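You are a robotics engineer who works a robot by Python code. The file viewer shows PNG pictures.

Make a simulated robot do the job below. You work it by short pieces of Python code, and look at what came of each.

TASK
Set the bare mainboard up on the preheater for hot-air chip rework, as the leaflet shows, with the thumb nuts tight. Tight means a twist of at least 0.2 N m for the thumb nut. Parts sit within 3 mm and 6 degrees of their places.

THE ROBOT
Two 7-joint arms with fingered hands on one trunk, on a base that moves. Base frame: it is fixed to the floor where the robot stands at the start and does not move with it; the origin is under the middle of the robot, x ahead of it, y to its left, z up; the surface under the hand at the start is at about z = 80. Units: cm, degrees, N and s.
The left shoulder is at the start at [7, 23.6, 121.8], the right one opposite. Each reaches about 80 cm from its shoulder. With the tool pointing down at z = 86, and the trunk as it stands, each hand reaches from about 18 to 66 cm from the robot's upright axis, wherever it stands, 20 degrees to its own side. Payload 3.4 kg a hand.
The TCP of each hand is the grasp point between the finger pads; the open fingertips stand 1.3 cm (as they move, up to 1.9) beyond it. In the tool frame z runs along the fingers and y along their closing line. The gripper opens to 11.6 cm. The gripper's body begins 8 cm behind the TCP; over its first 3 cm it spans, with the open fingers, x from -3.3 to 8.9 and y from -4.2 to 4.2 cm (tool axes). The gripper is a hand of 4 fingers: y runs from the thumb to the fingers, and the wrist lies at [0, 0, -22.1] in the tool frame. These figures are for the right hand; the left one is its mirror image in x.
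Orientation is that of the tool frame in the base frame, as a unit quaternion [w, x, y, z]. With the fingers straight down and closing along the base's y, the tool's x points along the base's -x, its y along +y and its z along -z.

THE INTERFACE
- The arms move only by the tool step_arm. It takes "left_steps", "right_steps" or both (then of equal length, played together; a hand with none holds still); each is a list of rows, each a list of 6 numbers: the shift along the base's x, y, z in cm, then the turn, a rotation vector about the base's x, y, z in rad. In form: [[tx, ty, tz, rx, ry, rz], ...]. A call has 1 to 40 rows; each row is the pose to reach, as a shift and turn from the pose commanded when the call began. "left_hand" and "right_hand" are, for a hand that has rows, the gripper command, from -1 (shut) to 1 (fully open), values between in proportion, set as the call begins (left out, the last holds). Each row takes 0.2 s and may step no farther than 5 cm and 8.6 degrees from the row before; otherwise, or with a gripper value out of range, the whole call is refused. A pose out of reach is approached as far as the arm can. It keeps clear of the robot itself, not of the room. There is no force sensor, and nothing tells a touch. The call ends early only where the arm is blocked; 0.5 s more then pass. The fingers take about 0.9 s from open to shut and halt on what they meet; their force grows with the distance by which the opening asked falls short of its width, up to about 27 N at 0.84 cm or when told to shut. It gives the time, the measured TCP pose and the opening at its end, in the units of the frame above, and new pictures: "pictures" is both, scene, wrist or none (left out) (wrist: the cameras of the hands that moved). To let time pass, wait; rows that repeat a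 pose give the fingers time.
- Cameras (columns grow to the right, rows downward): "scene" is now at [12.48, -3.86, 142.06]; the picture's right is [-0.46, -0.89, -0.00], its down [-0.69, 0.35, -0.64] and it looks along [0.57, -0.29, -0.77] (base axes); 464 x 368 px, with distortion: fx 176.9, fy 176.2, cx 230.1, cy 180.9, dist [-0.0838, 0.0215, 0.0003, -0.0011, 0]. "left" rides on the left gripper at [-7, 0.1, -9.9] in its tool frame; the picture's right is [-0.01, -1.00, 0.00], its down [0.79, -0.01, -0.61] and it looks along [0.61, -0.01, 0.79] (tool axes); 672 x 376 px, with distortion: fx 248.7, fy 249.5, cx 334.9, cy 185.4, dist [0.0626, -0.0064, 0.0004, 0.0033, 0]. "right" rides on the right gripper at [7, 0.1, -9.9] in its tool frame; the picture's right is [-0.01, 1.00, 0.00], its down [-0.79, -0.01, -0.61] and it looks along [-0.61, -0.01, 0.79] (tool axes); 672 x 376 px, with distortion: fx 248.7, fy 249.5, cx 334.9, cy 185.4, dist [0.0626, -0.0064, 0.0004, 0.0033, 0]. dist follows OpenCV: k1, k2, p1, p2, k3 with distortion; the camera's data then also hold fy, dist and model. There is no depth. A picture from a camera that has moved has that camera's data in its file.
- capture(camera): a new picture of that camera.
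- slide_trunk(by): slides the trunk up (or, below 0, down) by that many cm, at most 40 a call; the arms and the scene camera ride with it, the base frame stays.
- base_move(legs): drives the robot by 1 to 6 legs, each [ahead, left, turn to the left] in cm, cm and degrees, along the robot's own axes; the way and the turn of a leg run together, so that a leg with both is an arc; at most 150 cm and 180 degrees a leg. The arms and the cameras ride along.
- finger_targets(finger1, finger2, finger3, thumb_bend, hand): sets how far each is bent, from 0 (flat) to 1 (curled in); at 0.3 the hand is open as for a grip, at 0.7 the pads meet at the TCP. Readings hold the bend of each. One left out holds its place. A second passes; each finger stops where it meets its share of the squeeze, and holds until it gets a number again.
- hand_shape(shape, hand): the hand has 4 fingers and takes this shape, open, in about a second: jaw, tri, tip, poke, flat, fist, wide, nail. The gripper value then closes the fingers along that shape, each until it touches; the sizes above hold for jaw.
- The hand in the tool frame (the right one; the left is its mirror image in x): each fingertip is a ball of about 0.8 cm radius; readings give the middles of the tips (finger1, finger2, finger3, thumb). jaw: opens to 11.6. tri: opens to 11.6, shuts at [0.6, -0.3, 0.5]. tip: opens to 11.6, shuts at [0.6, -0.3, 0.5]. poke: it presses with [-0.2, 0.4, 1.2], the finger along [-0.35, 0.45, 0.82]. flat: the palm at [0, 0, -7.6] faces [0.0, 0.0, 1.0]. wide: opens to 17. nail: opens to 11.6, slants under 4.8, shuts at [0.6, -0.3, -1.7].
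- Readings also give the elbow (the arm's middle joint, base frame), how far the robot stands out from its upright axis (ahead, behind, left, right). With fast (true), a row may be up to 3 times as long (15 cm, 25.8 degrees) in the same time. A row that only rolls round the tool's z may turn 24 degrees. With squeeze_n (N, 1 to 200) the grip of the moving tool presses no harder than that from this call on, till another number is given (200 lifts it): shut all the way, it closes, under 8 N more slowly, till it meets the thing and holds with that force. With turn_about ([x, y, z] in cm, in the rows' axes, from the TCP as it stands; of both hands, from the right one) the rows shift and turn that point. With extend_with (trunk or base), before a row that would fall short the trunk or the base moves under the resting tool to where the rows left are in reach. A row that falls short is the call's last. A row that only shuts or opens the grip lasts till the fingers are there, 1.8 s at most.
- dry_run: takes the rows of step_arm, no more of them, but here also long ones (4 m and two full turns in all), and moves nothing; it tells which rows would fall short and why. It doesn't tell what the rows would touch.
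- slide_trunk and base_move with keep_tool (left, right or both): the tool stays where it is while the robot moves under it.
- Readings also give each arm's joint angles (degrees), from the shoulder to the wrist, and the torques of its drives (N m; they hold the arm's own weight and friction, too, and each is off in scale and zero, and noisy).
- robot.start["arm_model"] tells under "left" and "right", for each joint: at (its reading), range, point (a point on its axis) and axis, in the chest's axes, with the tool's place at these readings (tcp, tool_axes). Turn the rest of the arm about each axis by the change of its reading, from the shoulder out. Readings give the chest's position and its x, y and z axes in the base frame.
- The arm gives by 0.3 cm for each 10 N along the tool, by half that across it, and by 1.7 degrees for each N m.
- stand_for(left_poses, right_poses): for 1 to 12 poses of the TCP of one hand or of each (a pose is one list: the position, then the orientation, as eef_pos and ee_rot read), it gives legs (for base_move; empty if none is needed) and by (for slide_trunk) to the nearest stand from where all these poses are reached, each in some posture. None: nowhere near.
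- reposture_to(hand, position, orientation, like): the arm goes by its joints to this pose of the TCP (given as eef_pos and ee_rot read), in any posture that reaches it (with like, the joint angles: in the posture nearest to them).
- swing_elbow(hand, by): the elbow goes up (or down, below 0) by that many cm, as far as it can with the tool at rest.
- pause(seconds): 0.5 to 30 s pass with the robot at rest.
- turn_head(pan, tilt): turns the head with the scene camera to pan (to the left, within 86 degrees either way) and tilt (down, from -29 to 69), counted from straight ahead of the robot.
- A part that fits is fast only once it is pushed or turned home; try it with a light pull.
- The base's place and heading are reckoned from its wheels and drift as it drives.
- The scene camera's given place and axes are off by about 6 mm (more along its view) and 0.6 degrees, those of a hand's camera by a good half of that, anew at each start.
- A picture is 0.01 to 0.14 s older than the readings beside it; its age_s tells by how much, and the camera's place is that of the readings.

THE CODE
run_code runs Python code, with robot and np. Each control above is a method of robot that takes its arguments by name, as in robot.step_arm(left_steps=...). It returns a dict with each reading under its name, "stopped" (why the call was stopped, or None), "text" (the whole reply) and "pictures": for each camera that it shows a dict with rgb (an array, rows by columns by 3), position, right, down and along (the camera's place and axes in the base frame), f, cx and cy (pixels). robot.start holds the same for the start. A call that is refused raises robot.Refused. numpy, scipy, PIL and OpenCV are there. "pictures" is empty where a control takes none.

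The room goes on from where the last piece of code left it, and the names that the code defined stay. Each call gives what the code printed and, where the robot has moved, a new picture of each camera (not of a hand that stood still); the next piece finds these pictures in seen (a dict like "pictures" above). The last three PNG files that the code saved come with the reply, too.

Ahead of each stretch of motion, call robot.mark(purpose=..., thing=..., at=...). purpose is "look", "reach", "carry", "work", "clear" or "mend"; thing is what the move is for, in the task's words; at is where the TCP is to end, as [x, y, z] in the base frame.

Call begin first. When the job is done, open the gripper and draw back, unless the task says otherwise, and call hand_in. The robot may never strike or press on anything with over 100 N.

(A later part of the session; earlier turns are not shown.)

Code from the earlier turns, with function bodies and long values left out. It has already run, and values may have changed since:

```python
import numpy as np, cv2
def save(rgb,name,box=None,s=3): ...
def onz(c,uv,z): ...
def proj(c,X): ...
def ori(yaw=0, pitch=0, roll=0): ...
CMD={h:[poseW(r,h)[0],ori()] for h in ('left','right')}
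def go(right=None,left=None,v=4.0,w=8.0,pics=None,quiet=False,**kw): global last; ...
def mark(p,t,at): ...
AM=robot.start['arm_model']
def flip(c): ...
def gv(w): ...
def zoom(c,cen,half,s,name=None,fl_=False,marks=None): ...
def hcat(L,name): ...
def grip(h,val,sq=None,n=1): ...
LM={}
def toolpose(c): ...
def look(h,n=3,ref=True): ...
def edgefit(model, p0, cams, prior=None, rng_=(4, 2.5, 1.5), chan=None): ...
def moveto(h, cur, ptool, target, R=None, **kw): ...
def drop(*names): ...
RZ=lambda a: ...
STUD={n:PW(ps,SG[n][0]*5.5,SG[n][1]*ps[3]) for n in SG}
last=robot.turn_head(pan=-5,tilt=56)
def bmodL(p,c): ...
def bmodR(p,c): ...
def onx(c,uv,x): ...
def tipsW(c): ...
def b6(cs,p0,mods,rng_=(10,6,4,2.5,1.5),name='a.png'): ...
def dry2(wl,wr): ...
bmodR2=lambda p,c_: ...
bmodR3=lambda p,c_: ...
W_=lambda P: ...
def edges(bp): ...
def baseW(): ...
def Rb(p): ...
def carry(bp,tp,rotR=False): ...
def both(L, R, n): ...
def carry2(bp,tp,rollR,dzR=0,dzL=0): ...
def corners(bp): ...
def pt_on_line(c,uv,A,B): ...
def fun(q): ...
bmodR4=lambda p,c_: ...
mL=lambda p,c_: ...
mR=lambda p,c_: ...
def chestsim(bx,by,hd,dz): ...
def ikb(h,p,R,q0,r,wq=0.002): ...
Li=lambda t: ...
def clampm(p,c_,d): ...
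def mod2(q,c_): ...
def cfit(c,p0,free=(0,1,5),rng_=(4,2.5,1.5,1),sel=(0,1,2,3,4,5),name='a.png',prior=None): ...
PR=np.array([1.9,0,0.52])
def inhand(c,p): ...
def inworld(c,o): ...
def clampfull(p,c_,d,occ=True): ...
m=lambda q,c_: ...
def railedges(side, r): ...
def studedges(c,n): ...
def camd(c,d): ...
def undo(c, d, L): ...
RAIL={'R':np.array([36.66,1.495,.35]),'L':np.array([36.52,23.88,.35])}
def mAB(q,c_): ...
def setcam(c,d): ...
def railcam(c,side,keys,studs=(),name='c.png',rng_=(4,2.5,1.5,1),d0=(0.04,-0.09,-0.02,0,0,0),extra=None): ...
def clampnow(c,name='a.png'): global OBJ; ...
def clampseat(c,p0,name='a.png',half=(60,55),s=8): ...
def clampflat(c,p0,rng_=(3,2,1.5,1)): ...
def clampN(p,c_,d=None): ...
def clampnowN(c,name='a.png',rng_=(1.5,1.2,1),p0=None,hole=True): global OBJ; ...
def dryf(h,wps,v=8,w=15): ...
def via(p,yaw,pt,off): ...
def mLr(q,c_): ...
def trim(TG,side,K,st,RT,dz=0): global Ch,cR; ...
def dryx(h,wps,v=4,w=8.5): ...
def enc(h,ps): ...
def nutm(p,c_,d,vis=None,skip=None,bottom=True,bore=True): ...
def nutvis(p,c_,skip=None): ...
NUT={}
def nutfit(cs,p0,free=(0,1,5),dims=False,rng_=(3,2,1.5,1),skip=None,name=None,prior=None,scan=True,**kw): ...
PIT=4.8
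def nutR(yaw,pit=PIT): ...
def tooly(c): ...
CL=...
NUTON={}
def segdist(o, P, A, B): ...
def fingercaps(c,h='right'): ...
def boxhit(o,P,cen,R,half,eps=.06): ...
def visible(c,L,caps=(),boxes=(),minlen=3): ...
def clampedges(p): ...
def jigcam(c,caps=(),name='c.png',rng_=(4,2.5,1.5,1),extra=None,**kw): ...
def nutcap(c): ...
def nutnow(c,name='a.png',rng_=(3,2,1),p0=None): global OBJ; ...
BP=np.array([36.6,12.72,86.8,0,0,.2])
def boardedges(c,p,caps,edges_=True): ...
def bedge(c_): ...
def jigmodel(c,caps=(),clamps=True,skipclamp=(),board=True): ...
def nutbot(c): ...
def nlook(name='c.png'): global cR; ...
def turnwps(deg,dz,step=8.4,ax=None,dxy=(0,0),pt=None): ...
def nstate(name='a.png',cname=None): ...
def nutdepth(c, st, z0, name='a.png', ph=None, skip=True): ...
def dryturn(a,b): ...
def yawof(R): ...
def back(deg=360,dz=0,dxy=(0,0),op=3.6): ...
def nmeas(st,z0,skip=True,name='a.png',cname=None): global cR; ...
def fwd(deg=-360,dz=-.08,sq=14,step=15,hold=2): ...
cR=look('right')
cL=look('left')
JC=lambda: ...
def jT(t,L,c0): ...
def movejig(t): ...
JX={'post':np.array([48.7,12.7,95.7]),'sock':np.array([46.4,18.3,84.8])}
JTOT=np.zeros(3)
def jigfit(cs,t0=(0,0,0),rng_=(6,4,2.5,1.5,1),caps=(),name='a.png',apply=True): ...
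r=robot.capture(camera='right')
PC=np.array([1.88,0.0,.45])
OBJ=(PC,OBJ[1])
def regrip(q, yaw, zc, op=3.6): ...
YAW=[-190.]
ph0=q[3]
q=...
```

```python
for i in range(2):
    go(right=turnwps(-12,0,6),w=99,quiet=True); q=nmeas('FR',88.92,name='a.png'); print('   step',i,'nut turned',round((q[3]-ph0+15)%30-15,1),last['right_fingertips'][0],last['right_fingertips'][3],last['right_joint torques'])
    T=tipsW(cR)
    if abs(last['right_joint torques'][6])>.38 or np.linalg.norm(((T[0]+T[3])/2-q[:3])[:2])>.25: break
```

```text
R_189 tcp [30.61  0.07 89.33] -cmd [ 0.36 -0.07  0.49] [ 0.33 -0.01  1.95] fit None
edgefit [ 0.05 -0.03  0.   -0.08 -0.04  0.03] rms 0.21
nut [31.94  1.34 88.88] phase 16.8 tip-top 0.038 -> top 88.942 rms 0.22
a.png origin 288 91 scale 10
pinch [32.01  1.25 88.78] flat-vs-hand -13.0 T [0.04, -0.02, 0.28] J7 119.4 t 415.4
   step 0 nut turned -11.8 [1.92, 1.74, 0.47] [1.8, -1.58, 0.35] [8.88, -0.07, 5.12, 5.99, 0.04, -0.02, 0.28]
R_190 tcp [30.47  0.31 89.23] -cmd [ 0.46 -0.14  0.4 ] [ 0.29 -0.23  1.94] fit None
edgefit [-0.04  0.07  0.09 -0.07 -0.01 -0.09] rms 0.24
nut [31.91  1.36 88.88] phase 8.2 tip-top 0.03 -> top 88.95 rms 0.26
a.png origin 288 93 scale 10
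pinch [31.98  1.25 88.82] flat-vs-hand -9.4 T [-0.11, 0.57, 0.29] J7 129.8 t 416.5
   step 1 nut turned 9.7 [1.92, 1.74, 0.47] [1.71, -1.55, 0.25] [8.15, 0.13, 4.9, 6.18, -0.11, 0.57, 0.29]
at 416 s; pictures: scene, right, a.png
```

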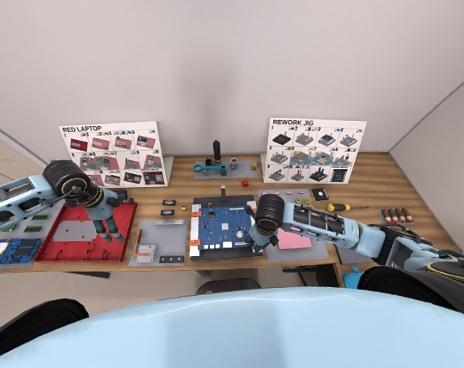

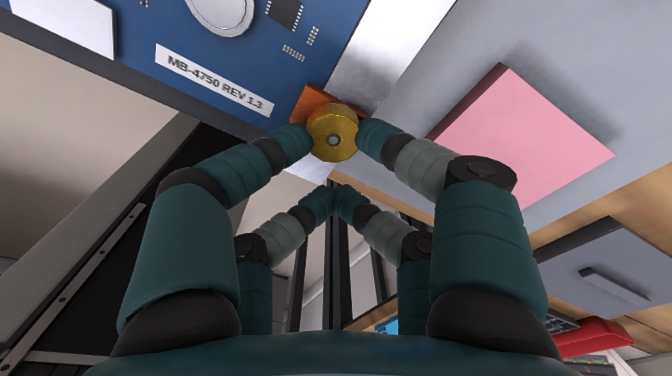

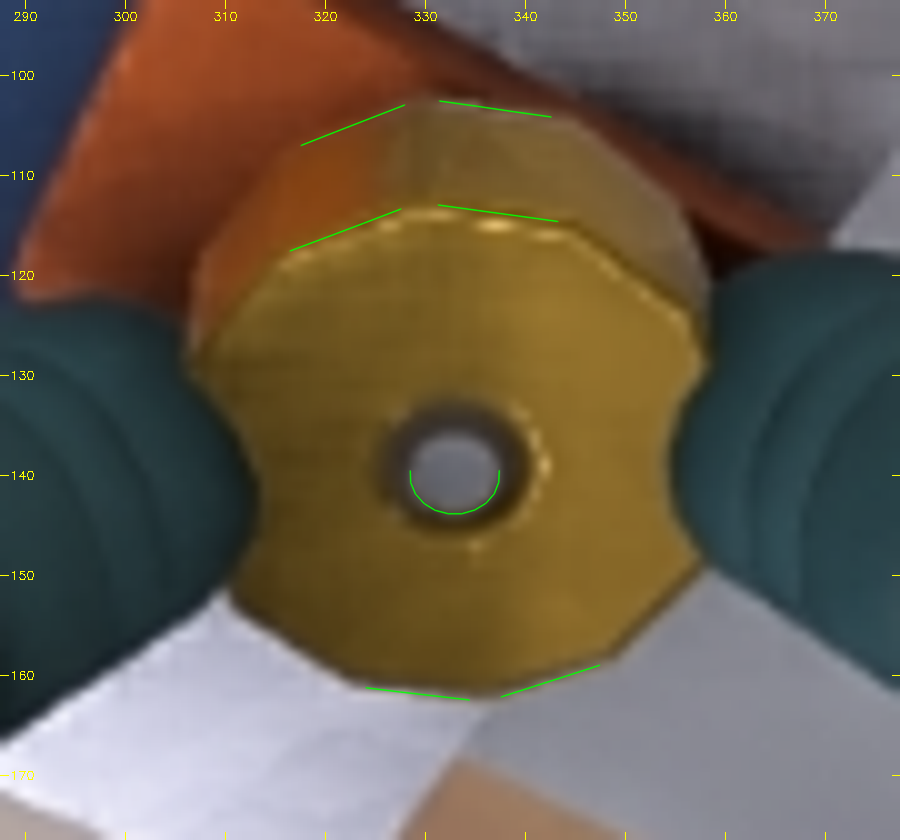

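```python
for i in range(2):
    ph1=q[3]; go(right=turnwps(-14,-.06,7),w=99,quiet=True); q=nmeas('FR',88.92,name='a.png'); print('   step',i,'nut turned',round((q[3]-ph1+22)%30-22,1),last['right_fingertips'][0],last['right_fingertips'][3],last['right_joint torques'])
    T=tipsW(cR)
    if abs(last['right_joint torques'][6])>.38 or np.linalg.norm(((T[0]+T[3])/2-q[:3])[:2])>.25: break
```

```text
R_191 tcp [30.16  0.83 89.33] -cmd [ 0.33 -0.02  0.56] [-0.04 -0.28  2.11] fit None
edgefit [ 0.08 -0.08  0.06 -0.12 -0.04 -0.01] rms 0.29
nut [31.93  1.37 88.94] phase 24.3 tip-top 0.043 -> top 88.937 rms 0.28
a.png origin 287 92 scale 10
pinch [31.98  1.29 88.81] flat-vs-hand -9.5 T [-0.32, 0.2, 0.38] J7 141.8 t 417.5
   step 0 nut turned -13.9 [1.92, 1.74, 0.47] [1.78, -1.68, 0.39] [8.0, 1.05, 4.86, 5.77, -0.32, 0.2, 0.38]
R_192 tcp [30.11  1.24 89.33] -cmd [ 0.35 -0.06  0.62] [-0.12 -0.66  2.29] fit None
edgefit [ 0.04 -0.08 -0.02 -0.01 -0.    0.09] rms 0.26
nut [31.95  1.35 88.97] phase 14.3 tip-top 0.024 -> top 88.956 rms 0.31
a.png origin 288 93 scale 10
pinch [31.96  1.27 88.74] flat-vs-hand -5.9 T [0.08, 0.5, 0.43] J7 154.2 t 419.5
   step 1 nut turned -10.1 [1.92, 1.74, 0.47] [1.78, -1.68, 0.39] [5.23, 0.45, 2.72, 4.28, 0.08, 0.5, 0.43]
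at 419 s; pictures: scene, right, a.png
```

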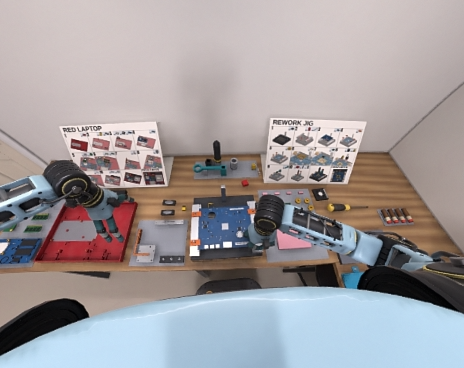

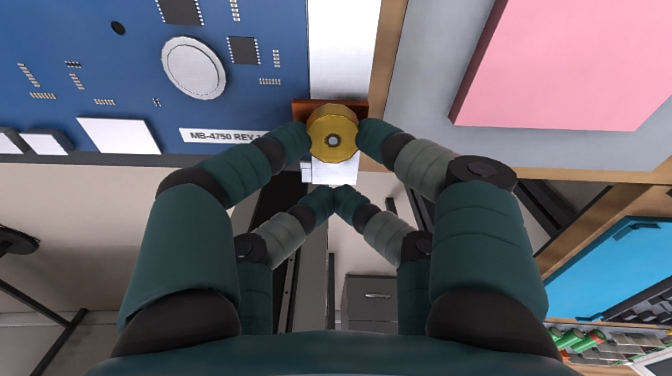

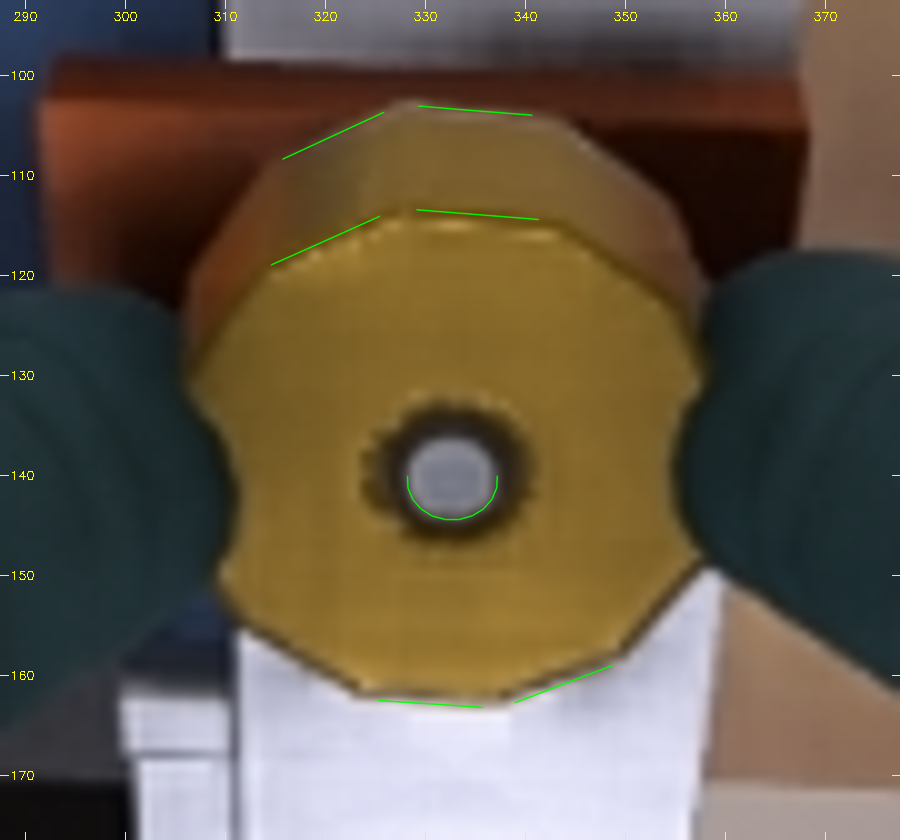

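```python
import inspect
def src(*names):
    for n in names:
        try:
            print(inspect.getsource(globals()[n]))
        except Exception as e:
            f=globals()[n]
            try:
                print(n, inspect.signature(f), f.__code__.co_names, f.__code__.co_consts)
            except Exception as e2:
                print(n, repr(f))
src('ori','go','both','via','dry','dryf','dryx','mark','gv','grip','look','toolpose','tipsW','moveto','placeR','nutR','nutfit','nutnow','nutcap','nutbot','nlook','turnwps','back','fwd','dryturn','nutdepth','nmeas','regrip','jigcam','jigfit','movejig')
print(CMD, NUT, STUD, OBJ, YAW, PIT, PR, PC)
```

```text
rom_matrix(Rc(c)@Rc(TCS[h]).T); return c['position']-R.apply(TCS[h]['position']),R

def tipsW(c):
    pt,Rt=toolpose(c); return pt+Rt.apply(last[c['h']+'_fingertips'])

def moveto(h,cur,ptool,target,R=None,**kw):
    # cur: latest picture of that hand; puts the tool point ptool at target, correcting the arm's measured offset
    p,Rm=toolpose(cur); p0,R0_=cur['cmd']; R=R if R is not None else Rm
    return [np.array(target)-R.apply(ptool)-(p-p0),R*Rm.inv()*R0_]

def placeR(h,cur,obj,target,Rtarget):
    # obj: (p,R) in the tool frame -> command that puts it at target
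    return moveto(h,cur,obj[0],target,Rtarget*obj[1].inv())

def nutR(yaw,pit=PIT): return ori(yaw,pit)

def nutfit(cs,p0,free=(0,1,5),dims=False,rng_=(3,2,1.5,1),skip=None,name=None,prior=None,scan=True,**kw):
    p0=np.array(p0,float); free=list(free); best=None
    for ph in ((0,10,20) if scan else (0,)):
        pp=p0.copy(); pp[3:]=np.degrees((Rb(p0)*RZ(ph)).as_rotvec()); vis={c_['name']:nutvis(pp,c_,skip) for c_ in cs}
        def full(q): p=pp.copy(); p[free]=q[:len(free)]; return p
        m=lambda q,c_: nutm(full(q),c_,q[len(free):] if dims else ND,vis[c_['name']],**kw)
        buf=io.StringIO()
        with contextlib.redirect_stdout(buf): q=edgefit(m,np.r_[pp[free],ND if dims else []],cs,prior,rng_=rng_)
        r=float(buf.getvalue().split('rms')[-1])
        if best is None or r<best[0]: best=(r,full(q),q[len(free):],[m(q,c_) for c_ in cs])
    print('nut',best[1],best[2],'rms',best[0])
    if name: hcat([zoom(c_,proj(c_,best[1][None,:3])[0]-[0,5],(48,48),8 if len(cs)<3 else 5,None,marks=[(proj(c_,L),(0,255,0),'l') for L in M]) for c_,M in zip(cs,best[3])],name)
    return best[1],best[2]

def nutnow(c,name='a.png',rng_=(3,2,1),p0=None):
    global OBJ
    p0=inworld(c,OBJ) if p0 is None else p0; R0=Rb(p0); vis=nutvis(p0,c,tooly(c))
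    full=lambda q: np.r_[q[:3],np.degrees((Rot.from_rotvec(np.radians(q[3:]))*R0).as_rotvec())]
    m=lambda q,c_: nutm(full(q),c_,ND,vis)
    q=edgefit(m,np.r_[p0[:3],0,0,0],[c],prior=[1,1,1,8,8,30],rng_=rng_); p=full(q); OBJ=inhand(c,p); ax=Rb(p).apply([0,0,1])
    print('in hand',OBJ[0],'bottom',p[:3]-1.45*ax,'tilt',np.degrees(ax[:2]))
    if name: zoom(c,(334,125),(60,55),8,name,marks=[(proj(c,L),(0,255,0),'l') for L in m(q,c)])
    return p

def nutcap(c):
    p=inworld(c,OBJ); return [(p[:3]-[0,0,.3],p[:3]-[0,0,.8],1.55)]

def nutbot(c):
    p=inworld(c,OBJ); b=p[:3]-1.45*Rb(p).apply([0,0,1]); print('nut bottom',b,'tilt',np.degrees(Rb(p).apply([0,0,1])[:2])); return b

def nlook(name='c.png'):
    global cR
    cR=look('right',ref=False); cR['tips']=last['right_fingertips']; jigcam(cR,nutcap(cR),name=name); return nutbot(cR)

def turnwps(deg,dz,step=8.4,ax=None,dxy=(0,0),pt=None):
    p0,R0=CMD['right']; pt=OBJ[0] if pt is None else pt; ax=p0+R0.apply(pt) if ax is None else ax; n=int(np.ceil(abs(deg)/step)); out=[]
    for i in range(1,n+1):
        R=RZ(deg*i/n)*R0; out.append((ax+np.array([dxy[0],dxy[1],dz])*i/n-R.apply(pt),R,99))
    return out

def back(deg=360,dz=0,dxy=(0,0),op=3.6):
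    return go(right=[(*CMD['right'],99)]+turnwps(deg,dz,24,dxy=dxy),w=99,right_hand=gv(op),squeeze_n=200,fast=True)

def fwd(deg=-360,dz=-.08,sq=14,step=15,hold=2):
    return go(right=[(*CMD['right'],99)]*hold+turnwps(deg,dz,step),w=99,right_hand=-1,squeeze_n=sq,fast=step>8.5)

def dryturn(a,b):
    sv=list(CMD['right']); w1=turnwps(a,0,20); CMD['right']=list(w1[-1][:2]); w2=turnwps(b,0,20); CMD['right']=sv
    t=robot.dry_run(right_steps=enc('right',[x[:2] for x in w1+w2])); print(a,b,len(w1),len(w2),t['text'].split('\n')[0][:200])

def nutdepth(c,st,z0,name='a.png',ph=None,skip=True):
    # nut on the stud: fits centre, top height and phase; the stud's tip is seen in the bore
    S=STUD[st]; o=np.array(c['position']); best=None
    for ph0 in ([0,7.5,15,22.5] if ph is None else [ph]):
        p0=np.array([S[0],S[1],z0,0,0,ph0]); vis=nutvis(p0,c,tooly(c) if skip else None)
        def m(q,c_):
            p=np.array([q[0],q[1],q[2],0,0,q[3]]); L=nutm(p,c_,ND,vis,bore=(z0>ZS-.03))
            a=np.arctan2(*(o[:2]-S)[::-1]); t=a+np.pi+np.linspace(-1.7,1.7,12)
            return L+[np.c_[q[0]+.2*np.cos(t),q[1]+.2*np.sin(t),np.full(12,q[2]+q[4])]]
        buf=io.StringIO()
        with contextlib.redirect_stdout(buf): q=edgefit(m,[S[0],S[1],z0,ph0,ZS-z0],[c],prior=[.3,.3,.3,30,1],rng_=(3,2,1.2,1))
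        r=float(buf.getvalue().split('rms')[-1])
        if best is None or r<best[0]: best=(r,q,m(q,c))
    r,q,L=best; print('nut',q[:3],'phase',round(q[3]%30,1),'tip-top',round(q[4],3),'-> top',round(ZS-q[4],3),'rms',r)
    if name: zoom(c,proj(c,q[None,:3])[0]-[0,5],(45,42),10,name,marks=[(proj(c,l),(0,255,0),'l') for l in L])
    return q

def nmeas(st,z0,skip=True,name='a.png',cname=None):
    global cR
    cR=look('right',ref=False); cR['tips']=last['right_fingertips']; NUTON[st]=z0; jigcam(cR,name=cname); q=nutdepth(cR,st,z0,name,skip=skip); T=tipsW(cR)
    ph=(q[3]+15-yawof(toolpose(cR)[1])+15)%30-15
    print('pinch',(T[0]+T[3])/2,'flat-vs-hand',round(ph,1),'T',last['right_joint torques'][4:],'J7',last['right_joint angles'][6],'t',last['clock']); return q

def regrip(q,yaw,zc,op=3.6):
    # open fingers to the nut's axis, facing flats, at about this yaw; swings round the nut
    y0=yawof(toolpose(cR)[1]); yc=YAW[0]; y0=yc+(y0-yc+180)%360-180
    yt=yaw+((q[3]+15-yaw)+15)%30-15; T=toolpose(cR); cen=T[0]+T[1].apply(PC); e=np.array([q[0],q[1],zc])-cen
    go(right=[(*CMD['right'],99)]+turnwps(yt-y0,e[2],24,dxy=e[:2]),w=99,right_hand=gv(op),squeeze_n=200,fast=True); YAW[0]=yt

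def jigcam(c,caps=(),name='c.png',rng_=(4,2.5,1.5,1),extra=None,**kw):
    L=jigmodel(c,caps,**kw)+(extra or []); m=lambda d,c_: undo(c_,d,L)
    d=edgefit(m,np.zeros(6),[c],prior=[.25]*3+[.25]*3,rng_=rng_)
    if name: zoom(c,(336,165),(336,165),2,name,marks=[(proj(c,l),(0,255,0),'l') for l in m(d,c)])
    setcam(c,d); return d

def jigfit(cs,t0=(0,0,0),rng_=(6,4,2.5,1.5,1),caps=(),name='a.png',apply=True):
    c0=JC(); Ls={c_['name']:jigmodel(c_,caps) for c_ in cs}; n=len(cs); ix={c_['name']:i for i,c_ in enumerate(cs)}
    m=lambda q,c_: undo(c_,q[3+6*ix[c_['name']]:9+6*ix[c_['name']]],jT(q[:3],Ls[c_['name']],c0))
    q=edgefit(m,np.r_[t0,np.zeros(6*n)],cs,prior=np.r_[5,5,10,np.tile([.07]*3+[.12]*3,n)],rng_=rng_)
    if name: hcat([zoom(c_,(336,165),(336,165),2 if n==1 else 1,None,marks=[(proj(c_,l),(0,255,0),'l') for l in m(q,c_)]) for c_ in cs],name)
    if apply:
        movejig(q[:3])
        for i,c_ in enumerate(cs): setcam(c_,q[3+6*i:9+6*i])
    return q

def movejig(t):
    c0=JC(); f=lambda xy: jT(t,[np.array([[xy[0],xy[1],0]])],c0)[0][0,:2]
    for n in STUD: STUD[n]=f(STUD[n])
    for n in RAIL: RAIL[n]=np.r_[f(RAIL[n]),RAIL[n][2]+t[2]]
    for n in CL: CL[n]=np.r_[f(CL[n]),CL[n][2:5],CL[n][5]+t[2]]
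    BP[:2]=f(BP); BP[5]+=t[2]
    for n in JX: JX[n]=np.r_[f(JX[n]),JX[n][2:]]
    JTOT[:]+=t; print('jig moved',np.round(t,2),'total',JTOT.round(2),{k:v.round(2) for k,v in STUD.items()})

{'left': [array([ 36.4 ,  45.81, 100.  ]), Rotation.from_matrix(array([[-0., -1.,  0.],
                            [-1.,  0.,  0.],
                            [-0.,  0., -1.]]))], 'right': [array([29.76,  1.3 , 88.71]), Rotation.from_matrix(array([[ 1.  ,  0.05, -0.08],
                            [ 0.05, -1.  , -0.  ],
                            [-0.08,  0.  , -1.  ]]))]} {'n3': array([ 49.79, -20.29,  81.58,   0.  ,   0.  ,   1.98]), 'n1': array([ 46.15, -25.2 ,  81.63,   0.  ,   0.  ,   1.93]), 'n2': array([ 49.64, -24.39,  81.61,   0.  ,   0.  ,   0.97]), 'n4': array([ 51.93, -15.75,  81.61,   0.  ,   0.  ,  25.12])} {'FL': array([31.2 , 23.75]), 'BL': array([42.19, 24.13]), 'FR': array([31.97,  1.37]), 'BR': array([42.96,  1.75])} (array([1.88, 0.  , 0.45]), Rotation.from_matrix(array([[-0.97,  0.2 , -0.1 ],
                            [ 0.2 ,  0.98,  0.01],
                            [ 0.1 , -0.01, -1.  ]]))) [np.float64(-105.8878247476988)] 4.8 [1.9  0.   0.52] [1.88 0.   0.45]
at 419 s; pictures: none, as the robot has not moved
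```

```python
cR=look('right',ref=False); cL=look('left',ref=False)
sc=robot.capture(camera='scene')
sc=sc['pictures']['scene'] if 'pictures' in sc else sc
save(sc['rgb'],'a.png',None,2.5); save(cR['rgb'],'b.png',None,2); save(flip(cL),'c.png',None,2)
print(last['right_joint angles'],last['right_fingertips'])
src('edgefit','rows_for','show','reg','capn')
```

```text
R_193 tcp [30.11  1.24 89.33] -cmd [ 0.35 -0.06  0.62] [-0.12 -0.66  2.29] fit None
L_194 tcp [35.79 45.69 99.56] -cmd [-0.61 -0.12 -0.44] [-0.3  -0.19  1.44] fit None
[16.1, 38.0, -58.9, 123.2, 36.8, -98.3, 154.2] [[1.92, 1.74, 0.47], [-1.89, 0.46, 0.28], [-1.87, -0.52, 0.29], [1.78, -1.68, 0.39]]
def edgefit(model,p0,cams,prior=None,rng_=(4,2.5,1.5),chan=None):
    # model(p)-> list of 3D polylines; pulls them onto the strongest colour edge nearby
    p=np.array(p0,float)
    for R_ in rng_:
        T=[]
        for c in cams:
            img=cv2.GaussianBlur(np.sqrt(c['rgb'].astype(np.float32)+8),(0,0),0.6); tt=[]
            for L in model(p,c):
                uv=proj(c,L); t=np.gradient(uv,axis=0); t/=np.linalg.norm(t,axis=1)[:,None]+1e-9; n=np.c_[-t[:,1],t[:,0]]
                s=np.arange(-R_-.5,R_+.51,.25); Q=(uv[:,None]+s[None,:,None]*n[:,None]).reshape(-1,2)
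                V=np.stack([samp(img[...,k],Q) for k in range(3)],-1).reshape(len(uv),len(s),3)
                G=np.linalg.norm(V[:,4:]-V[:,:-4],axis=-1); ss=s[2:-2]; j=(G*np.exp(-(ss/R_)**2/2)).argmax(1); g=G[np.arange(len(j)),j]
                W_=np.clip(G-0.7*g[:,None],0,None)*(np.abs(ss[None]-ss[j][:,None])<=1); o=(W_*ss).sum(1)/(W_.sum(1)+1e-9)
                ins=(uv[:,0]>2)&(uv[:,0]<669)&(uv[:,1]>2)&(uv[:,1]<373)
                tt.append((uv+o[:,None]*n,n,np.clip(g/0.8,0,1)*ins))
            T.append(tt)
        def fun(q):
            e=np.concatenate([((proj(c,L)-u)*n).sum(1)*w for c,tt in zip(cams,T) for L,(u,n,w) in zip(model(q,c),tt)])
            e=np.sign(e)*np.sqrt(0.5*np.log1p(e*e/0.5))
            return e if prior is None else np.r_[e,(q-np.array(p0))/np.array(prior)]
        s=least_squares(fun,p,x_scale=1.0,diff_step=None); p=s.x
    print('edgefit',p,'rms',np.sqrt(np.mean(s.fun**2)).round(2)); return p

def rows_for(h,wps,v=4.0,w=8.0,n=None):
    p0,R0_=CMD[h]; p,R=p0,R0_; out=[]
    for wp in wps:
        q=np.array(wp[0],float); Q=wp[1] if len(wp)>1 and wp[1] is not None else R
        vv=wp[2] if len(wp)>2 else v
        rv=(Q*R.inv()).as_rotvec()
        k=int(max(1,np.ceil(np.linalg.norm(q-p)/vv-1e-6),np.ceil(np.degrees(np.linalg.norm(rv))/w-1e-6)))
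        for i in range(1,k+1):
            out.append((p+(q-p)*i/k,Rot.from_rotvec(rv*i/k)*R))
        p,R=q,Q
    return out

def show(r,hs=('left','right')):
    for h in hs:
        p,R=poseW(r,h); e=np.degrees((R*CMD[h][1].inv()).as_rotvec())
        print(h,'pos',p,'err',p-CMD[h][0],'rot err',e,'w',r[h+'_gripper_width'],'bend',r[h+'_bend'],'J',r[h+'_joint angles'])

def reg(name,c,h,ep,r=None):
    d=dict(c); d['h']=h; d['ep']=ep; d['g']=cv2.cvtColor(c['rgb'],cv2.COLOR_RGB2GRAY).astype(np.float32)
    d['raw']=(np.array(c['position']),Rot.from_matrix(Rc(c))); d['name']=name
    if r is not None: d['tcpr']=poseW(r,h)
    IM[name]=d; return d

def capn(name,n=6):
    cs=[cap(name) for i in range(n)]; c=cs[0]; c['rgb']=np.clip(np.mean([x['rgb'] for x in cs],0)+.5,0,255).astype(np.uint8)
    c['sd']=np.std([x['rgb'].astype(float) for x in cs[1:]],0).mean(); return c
at 419 s; pictures: a.png, b.png, c.png
```

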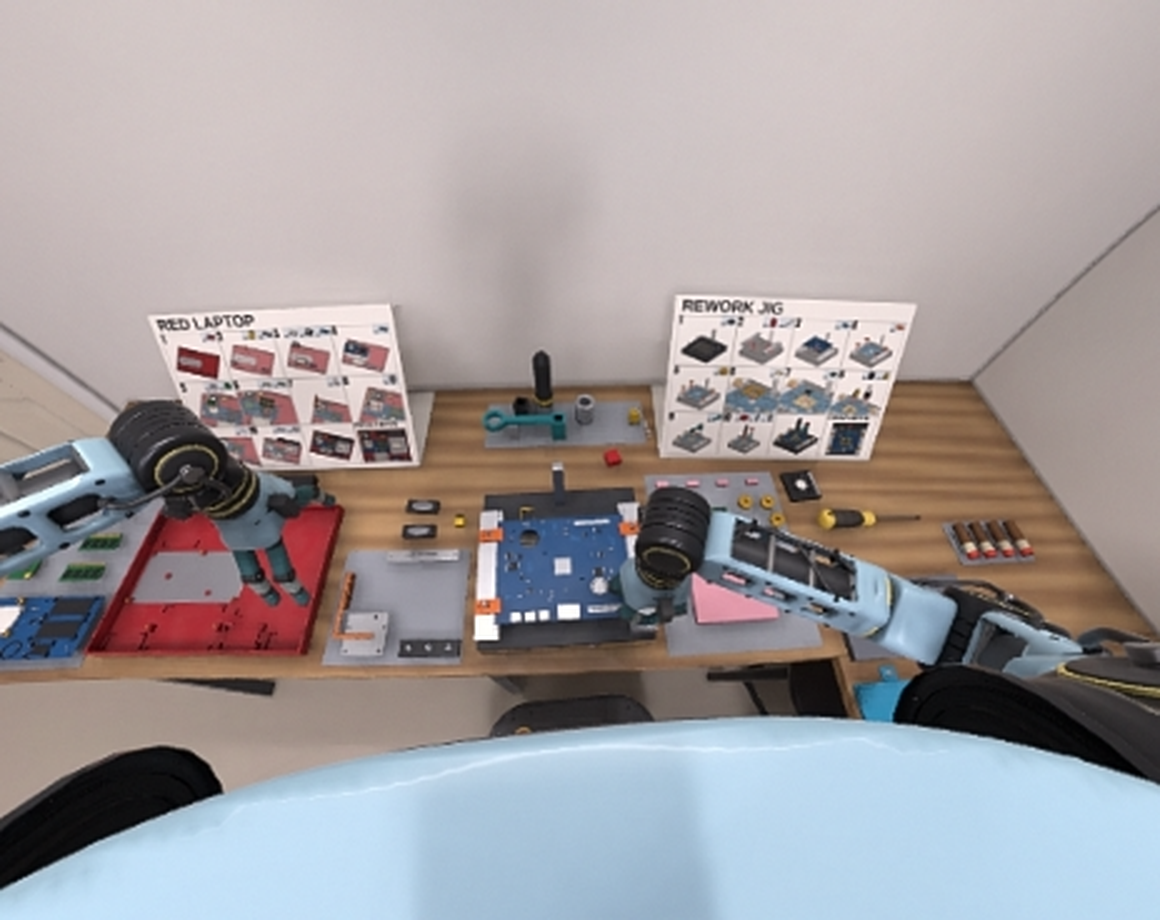

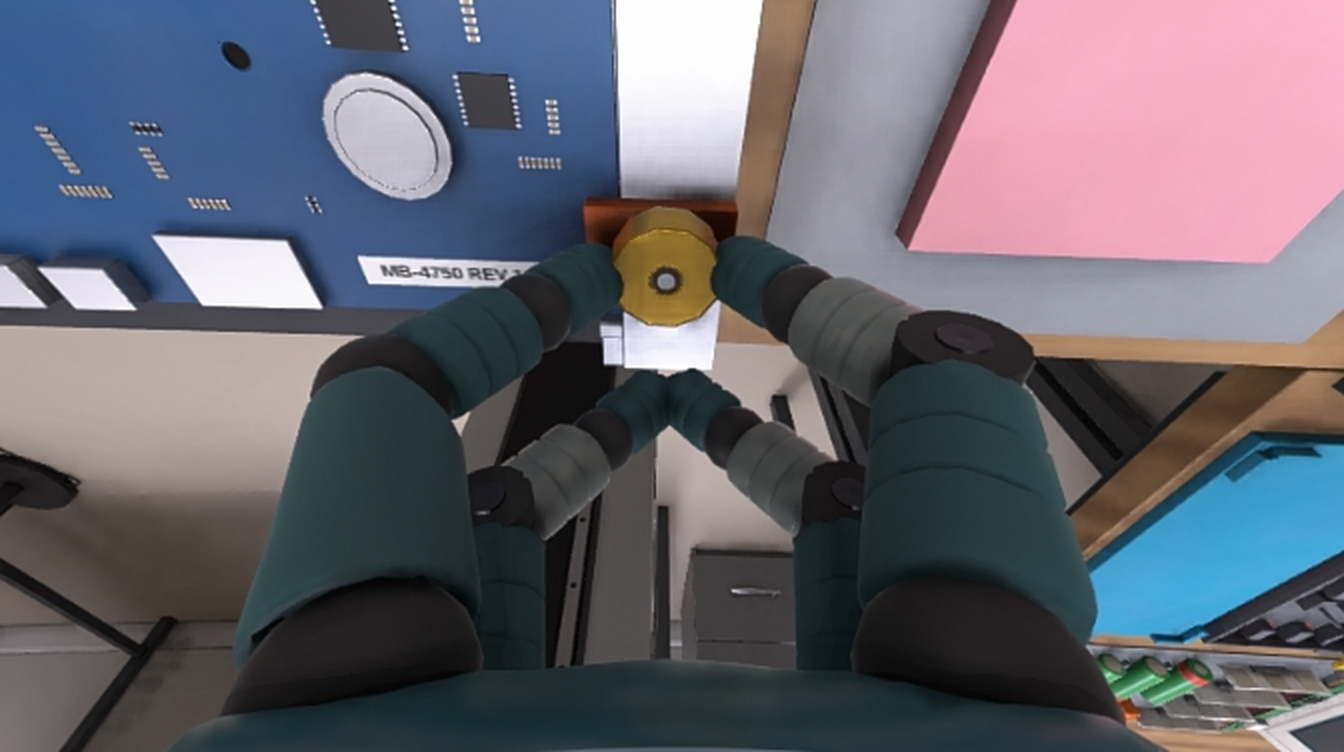

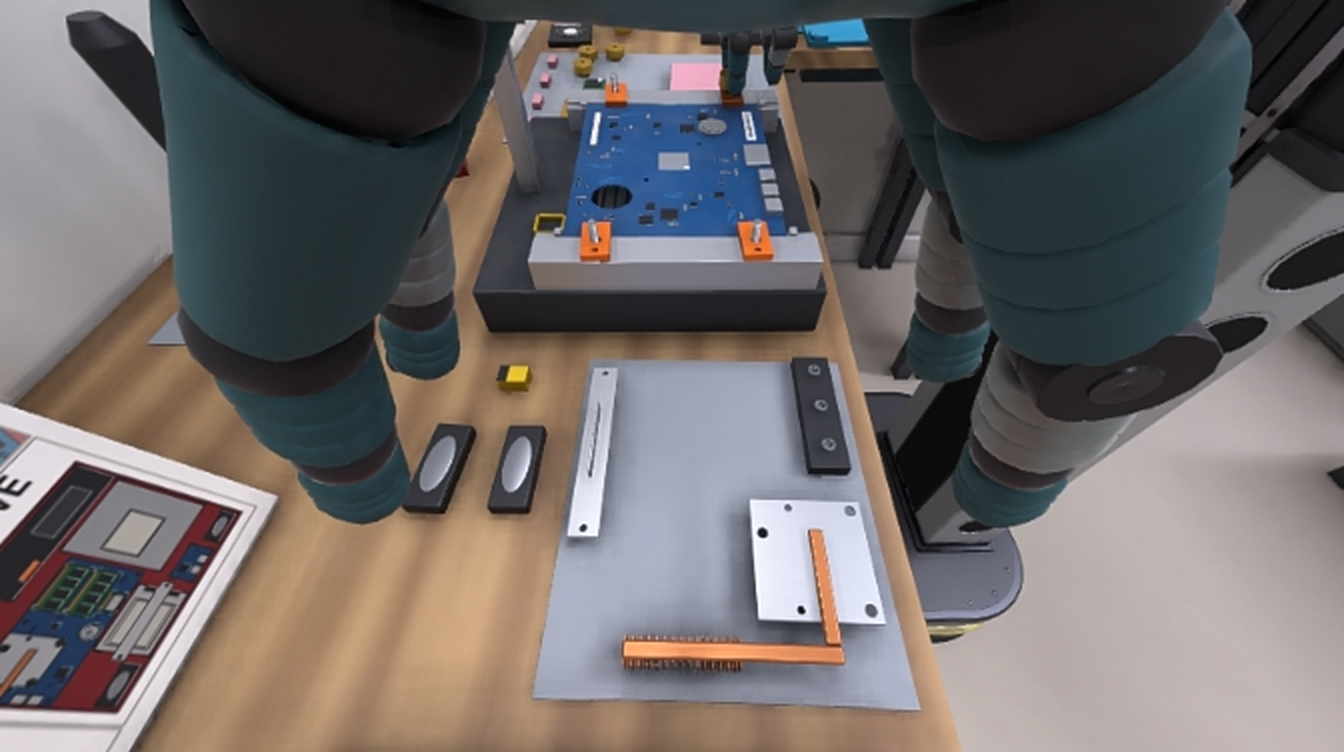

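```python
def sweep(h,pts,yaws,pt,pit=PIT,n=None,pits=None):
    # tool point pt through pts with unwrapped yaws (first entry = where it stands); n rows per leg
    out=[]; pits=pits if pits is not None else [pit]*len(pts)
    for k in range(1,len(pts)):
        for i in range(1,n[k-1]+1):
            f=i/n[k-1]; R=ori(yaws[k-1]+(yaws[k]-yaws[k-1])*f,pits[k-1]+(pits[k]-pits[k-1])*f)
            out.append((np.array(pts[k-1])*(1-f)+np.array(pts[k])*f-R.apply(pt),R,99))
    return out
OFFR=np.array([.45,0,.55])
y0=yawof(CMD['right'][1]); print(y0)
y0=y0-360 if y0>0 else y0
c0=CMD['right'][0]+CMD['right'][1].apply(PC)
N=NUT['n3']; H=np.array([N[0],N[1],84.3])-OFFR
mark('clear','thumb nut',c0+[0,0,3.5])
go(right=[(*CMD['right'],99)]*2+[(CMD['right'][0]+[0,0,1.7],CMD['right'][1],99),(CMD['right'][0]+[0,0,3.4],CMD['right'][1],99)],right_hand=gv(3.6),squeeze_n=200)
w=sweep('right',[c0+[0,0,3.4],[41,-9,92],[48,-18.5,87.5],H],[y0,-75,25,47],PC,n=[7,7,3])
t=robot.dry_run(right_steps=enc('right',[x[:2] for x in w])); print(t['text'][:400])
```

```text
-177.2542176088638
right pos [29.56  1.59 92.61] err [-0.2   0.29  0.5 ] rot err [-0.08 -0.56  0.39] w 3.7 bend [0.57, 0.58, 0.58, 0.57] J [17.4, 37.7, -56.1, 127.8, 39.7, -103.9, 156.4]
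every row is in reach
right fingertips at the last pose, as now bent (base frame): [[64.0, -36.8, 84.3], [66.9, -34.4, 84.5], [70.2, -38.5, 84.6], [67.2, -40.9, 84.3]]
at 421 s; pictures: scene, right
```

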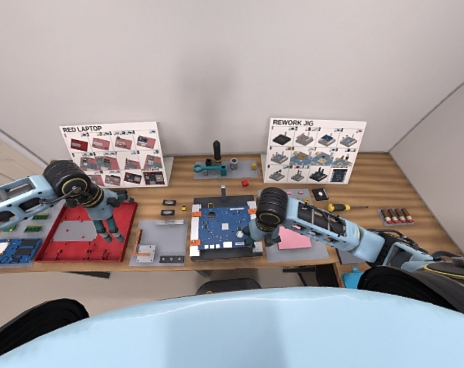

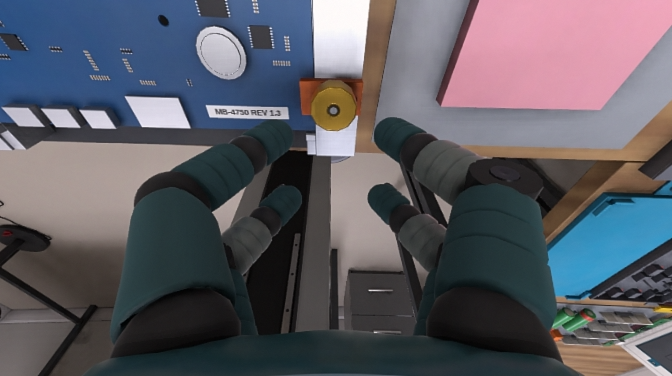

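```python
mark('reach','thumb nut',[N[0],N[1],81.4])
go(right=w,w=99,fast=True,right_hand=gv(3.5))
drop('n3')
cR=look('right'); cR['tips']=last['right_fingertips']
p3,_=nutfit([cR],NUT['n3'],free=(0,1,5),name='a.png',scan=False,skip=tooly(cR))
print(tipsW(cR)); save(flip(cR),'b.png',None,2)
```

```text
right pos [ 50.21 -18.9   84.91] err [-0.38  0.05  0.55] rot err [-0.22  0.21  0.57] w 3.42 bend [0.58, 0.58, 0.58, 0.58] J [45.4, 54.7, -73.0, 81.4, 68.8, -62.3, -107.9]
R_195 tcp [ 51.19 -18.77  84.95] -cmd [0.6  0.18 0.59] [-0.49  0.15  1.46] fit (2, 0.54, array([-0.13, -0.08, -0.03, -0.05,  0.08, -0.05]))
nut [ 49.9  -20.3   81.58   0.     0.     0.75] [] rms 0.16
[[ 47.98 -18.46  84.33]
 [ 50.66 -15.64  84.58]
 [ 54.27 -18.96  84.61]
 [ 52.   -21.92  84.35]]
at 425 s; pictures: scene, right, a.png, b.png
```

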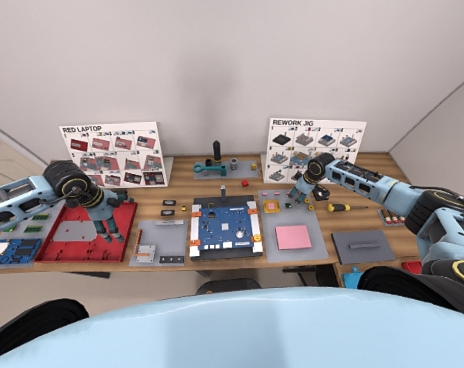

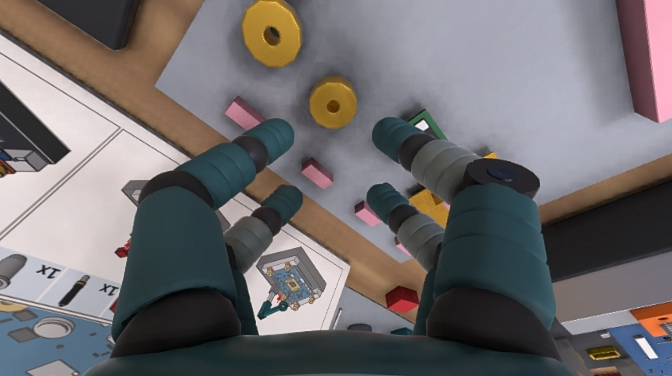

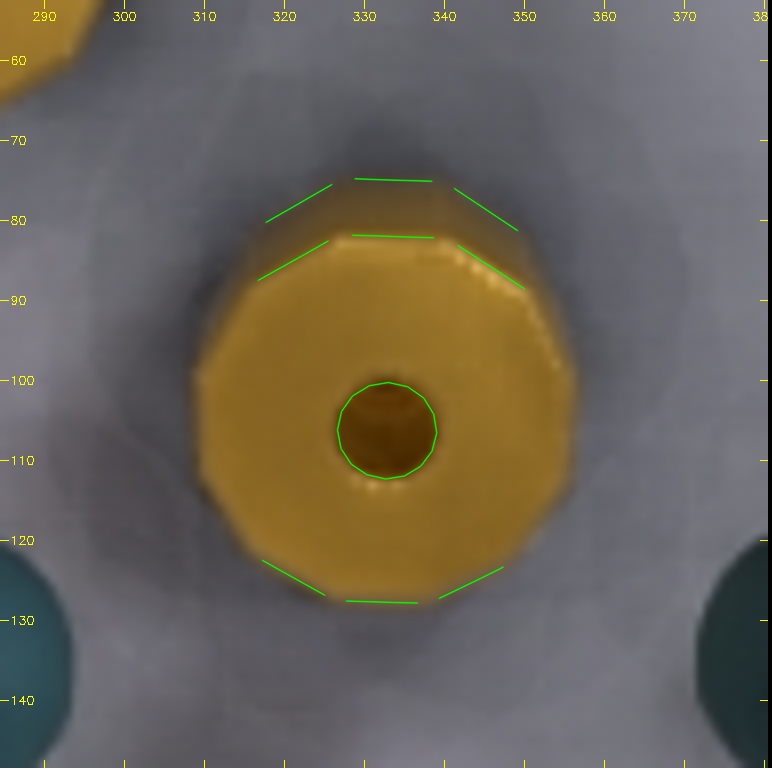

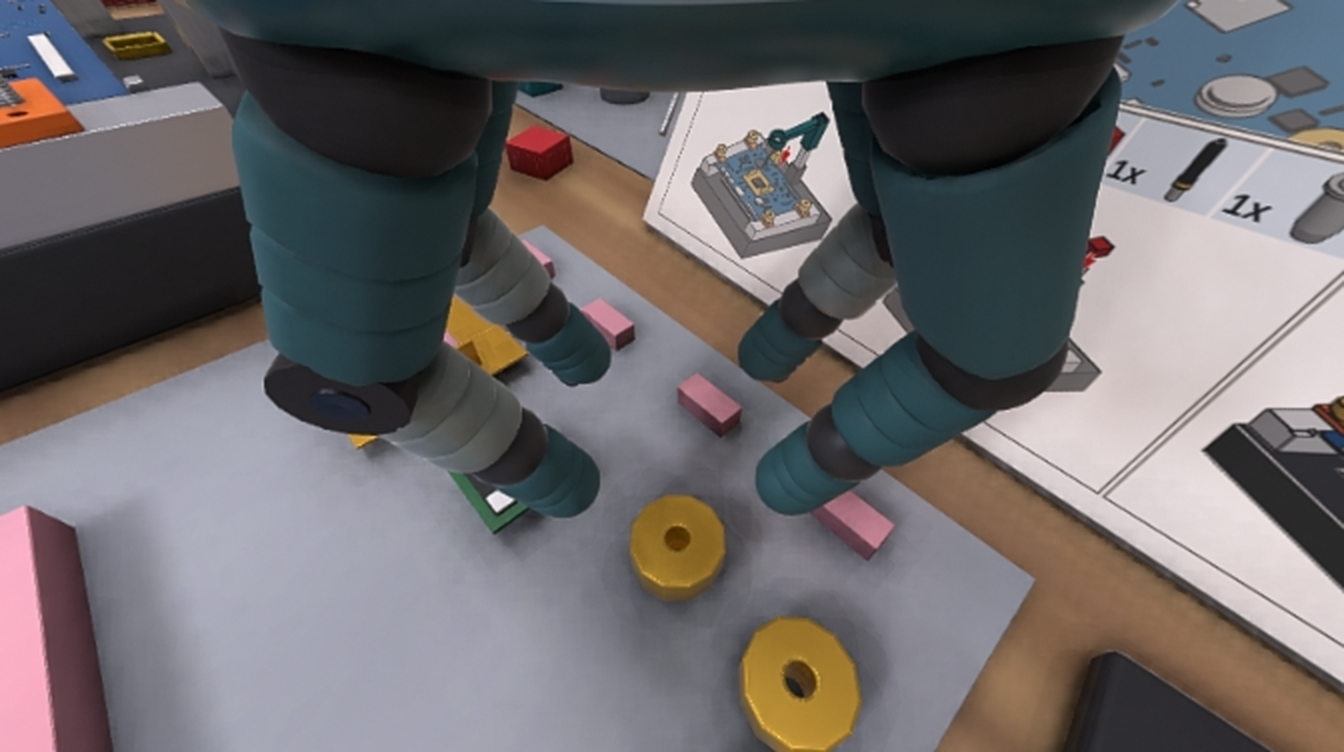

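```python
print(onz(cR,np.array([[302,166],[315,160],[333,177],[321,186],[225,112],[237,98],[264,116]],float),81.0))
zoom(cR,(317,172),(30,30),10,'a.png')
```

```text
[[ 54.35 -18.47  81.  ]
 [ 53.37 -18.24  81.  ]
 [ 53.47 -16.39  81.  ]
 [ 54.66 -16.36  81.  ]
 [ 54.75 -23.88  81.  ]
 [ 53.57 -23.88  81.  ]
 [ 53.33 -22.31  81.  ]]
a.png origin 287 142 scale 10
at 425 s; pictures: a.png
```

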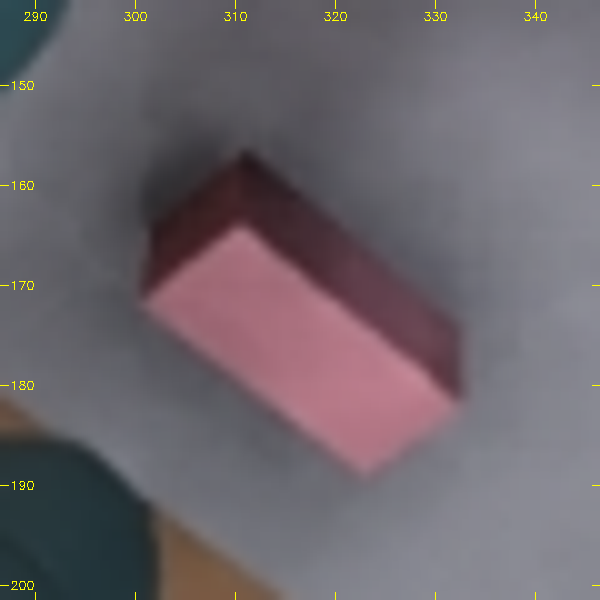

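```python
R=ori(45.8,16)
tg=moveto('right',cR,PC,[p3[0],p3[1],81.3],R)
mid=moveto('right',cR,PC,[p3[0],p3[1],82.9],R)
go(right=[(*mid,1.0),(*tg,.8)],w=6)
cR=look('right'); cR['tips']=last['right_fingertips']
q,_=nutfit([cR],p3,free=(0,1,5),name='a.png',scan=False,skip=tooly(cR)); T=tipsW(cR); print(T,(T[0]+T[3])/2,yawof(toolpose(cR)[1]))
```

```text
right pos [ 50.13 -19.17  82.36] err [-0.34  0.09  0.7 ] rot err [-0.5   0.25  0.26] w 3.42 bend [0.58, 0.58, 0.58, 0.58] J [37.6, 58.2, -70.4, 80.9, 73.8, -45.8, -112.2]
R_196 tcp [ 51.12 -19.12  82.3 ] -cmd [0.65 0.15 0.64] [-0.57  0.37  1.09] fit (2, 0.88, array([-0.13, -0.13, -0.05, -0.06,  0.05, -0.07]))
nut [ 49.94 -20.32  81.58   0.     0.     0.43] [] rms 0.27
[[ 48.04 -18.53  81.35]
 [ 50.78 -15.94  82.36]
 [ 54.21 -19.44  82.32]
 [ 51.88 -22.19  81.32]] [ 49.96 -20.36  81.34] 45.387737030471726
at 427 s; pictures: scene, right, a.png
```

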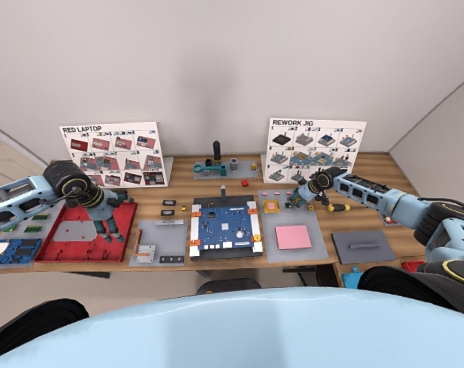

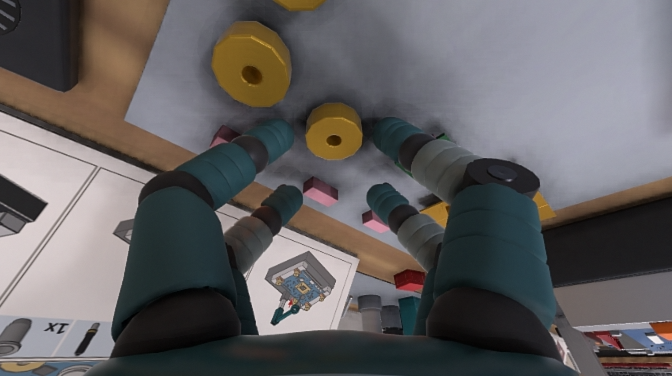

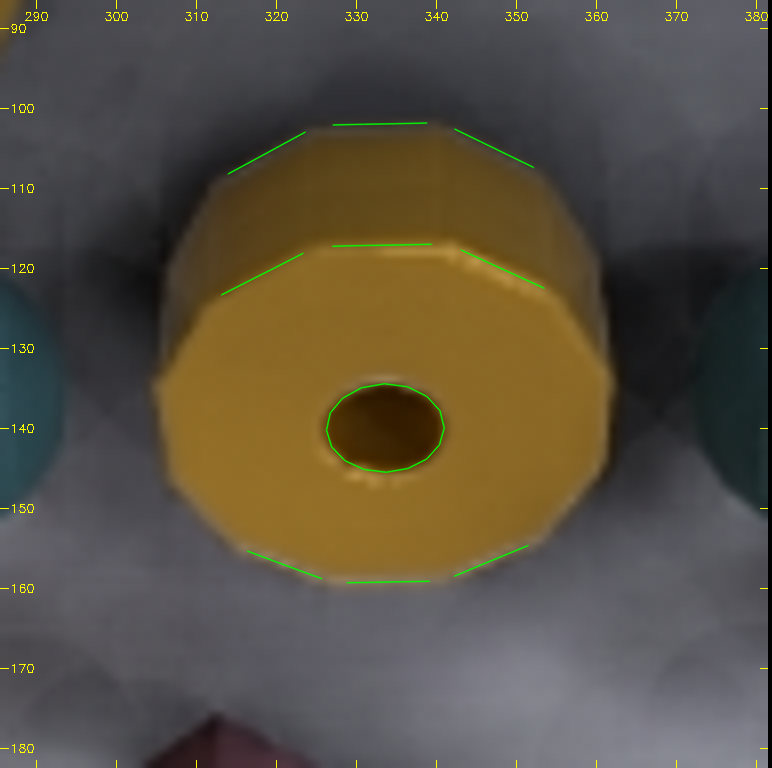

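```python
grip('right',-1,14)
cR=look('right'); cR['tips']=last['right_fingertips']
OBJ=inhand(cR,q); pn=nutnow(cR)
print(AM['right']['range'])
S=STUD['BR']
for ya in (120,135,150):
    Rt=RZ(ya-45.8)*CMD['right'][1]
    cen=CMD['right'][0]+CMD['right'][1].apply(PC)
    w=sweep('right',[cen,cen+[0,0,3],[46,-8,91.5],np.r_[S,91.2]-OFFR],[45.8,45.8,ya-25,ya],PC,pit=16,n=[2,7,4])
    t=robot.dry_run(right_steps=enc('right',[x[:2] for x in w])); print(ya,t['text'][:200])
```

```text
right pos [ 50.15 -19.17  82.35] err [-0.32  0.1   0.69] rot err [-0.5   0.25  0.26] w 1.75 bend [0.6, 0.69, 0.69, 0.62] J [37.6, 58.2, -70.4, 80.9, 73.8, -45.8, -112.2]
[[1.9, 2.19, 0.47], [-1.93, 0.89, 0.45], [-1.9, -0.86, 0.51], [1.91, -1.95, 0.43]]
R_197 tcp [ 51.15 -19.12  82.28] -cmd [0.68 0.15 0.62] [-0.59  0.37  1.07] fit (2, 0.98, array([-0.13, -0.13, -0.05, -0.07,  0.05, -0.07]))
edgefit [ 49.89 -20.27  81.55   0.63  -1.43   0.46] rms 0.21
in hand [1.84 0.09 0.24] bottom [ 49.92 -20.25  80.1 ] tilt [-1.43 -0.64]
a.png origin 274 70 scale 8
[[-66.0, 170.0], [-23.0, 147.0], [-147.0, 147.0], [2.0, 144.0], [-164.0, 164.0], [-115.0, 115.0], [-172.0, 172.0]]
120 every row is in reach
right fingertips at the last pose, as now bent (base frame): [[60.3, -16.8, 91.2], [60.2, -12.9, 92.1], [61.9, -12.2, 92.1], [64.1, -15.3, 91.2]]
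135 every row is in reach
right fingertips at the last pose, as now bent (base frame): [[60.6, -17.3, 91.2], [59.5, -13.6, 92.1], [60.9, -12.5, 92.1], [63.9, -14.9, 91.2]]
150 right hand would fall short: row 10, 11, 12, 13 (row 10: joint 7 at its end (1 is at the shoulder); short by 0.6 cm and 2.0 degrees; another posture of the arm reaches the last pose; with extend_with
at 428 s; pictures: scene, right, a.png
```

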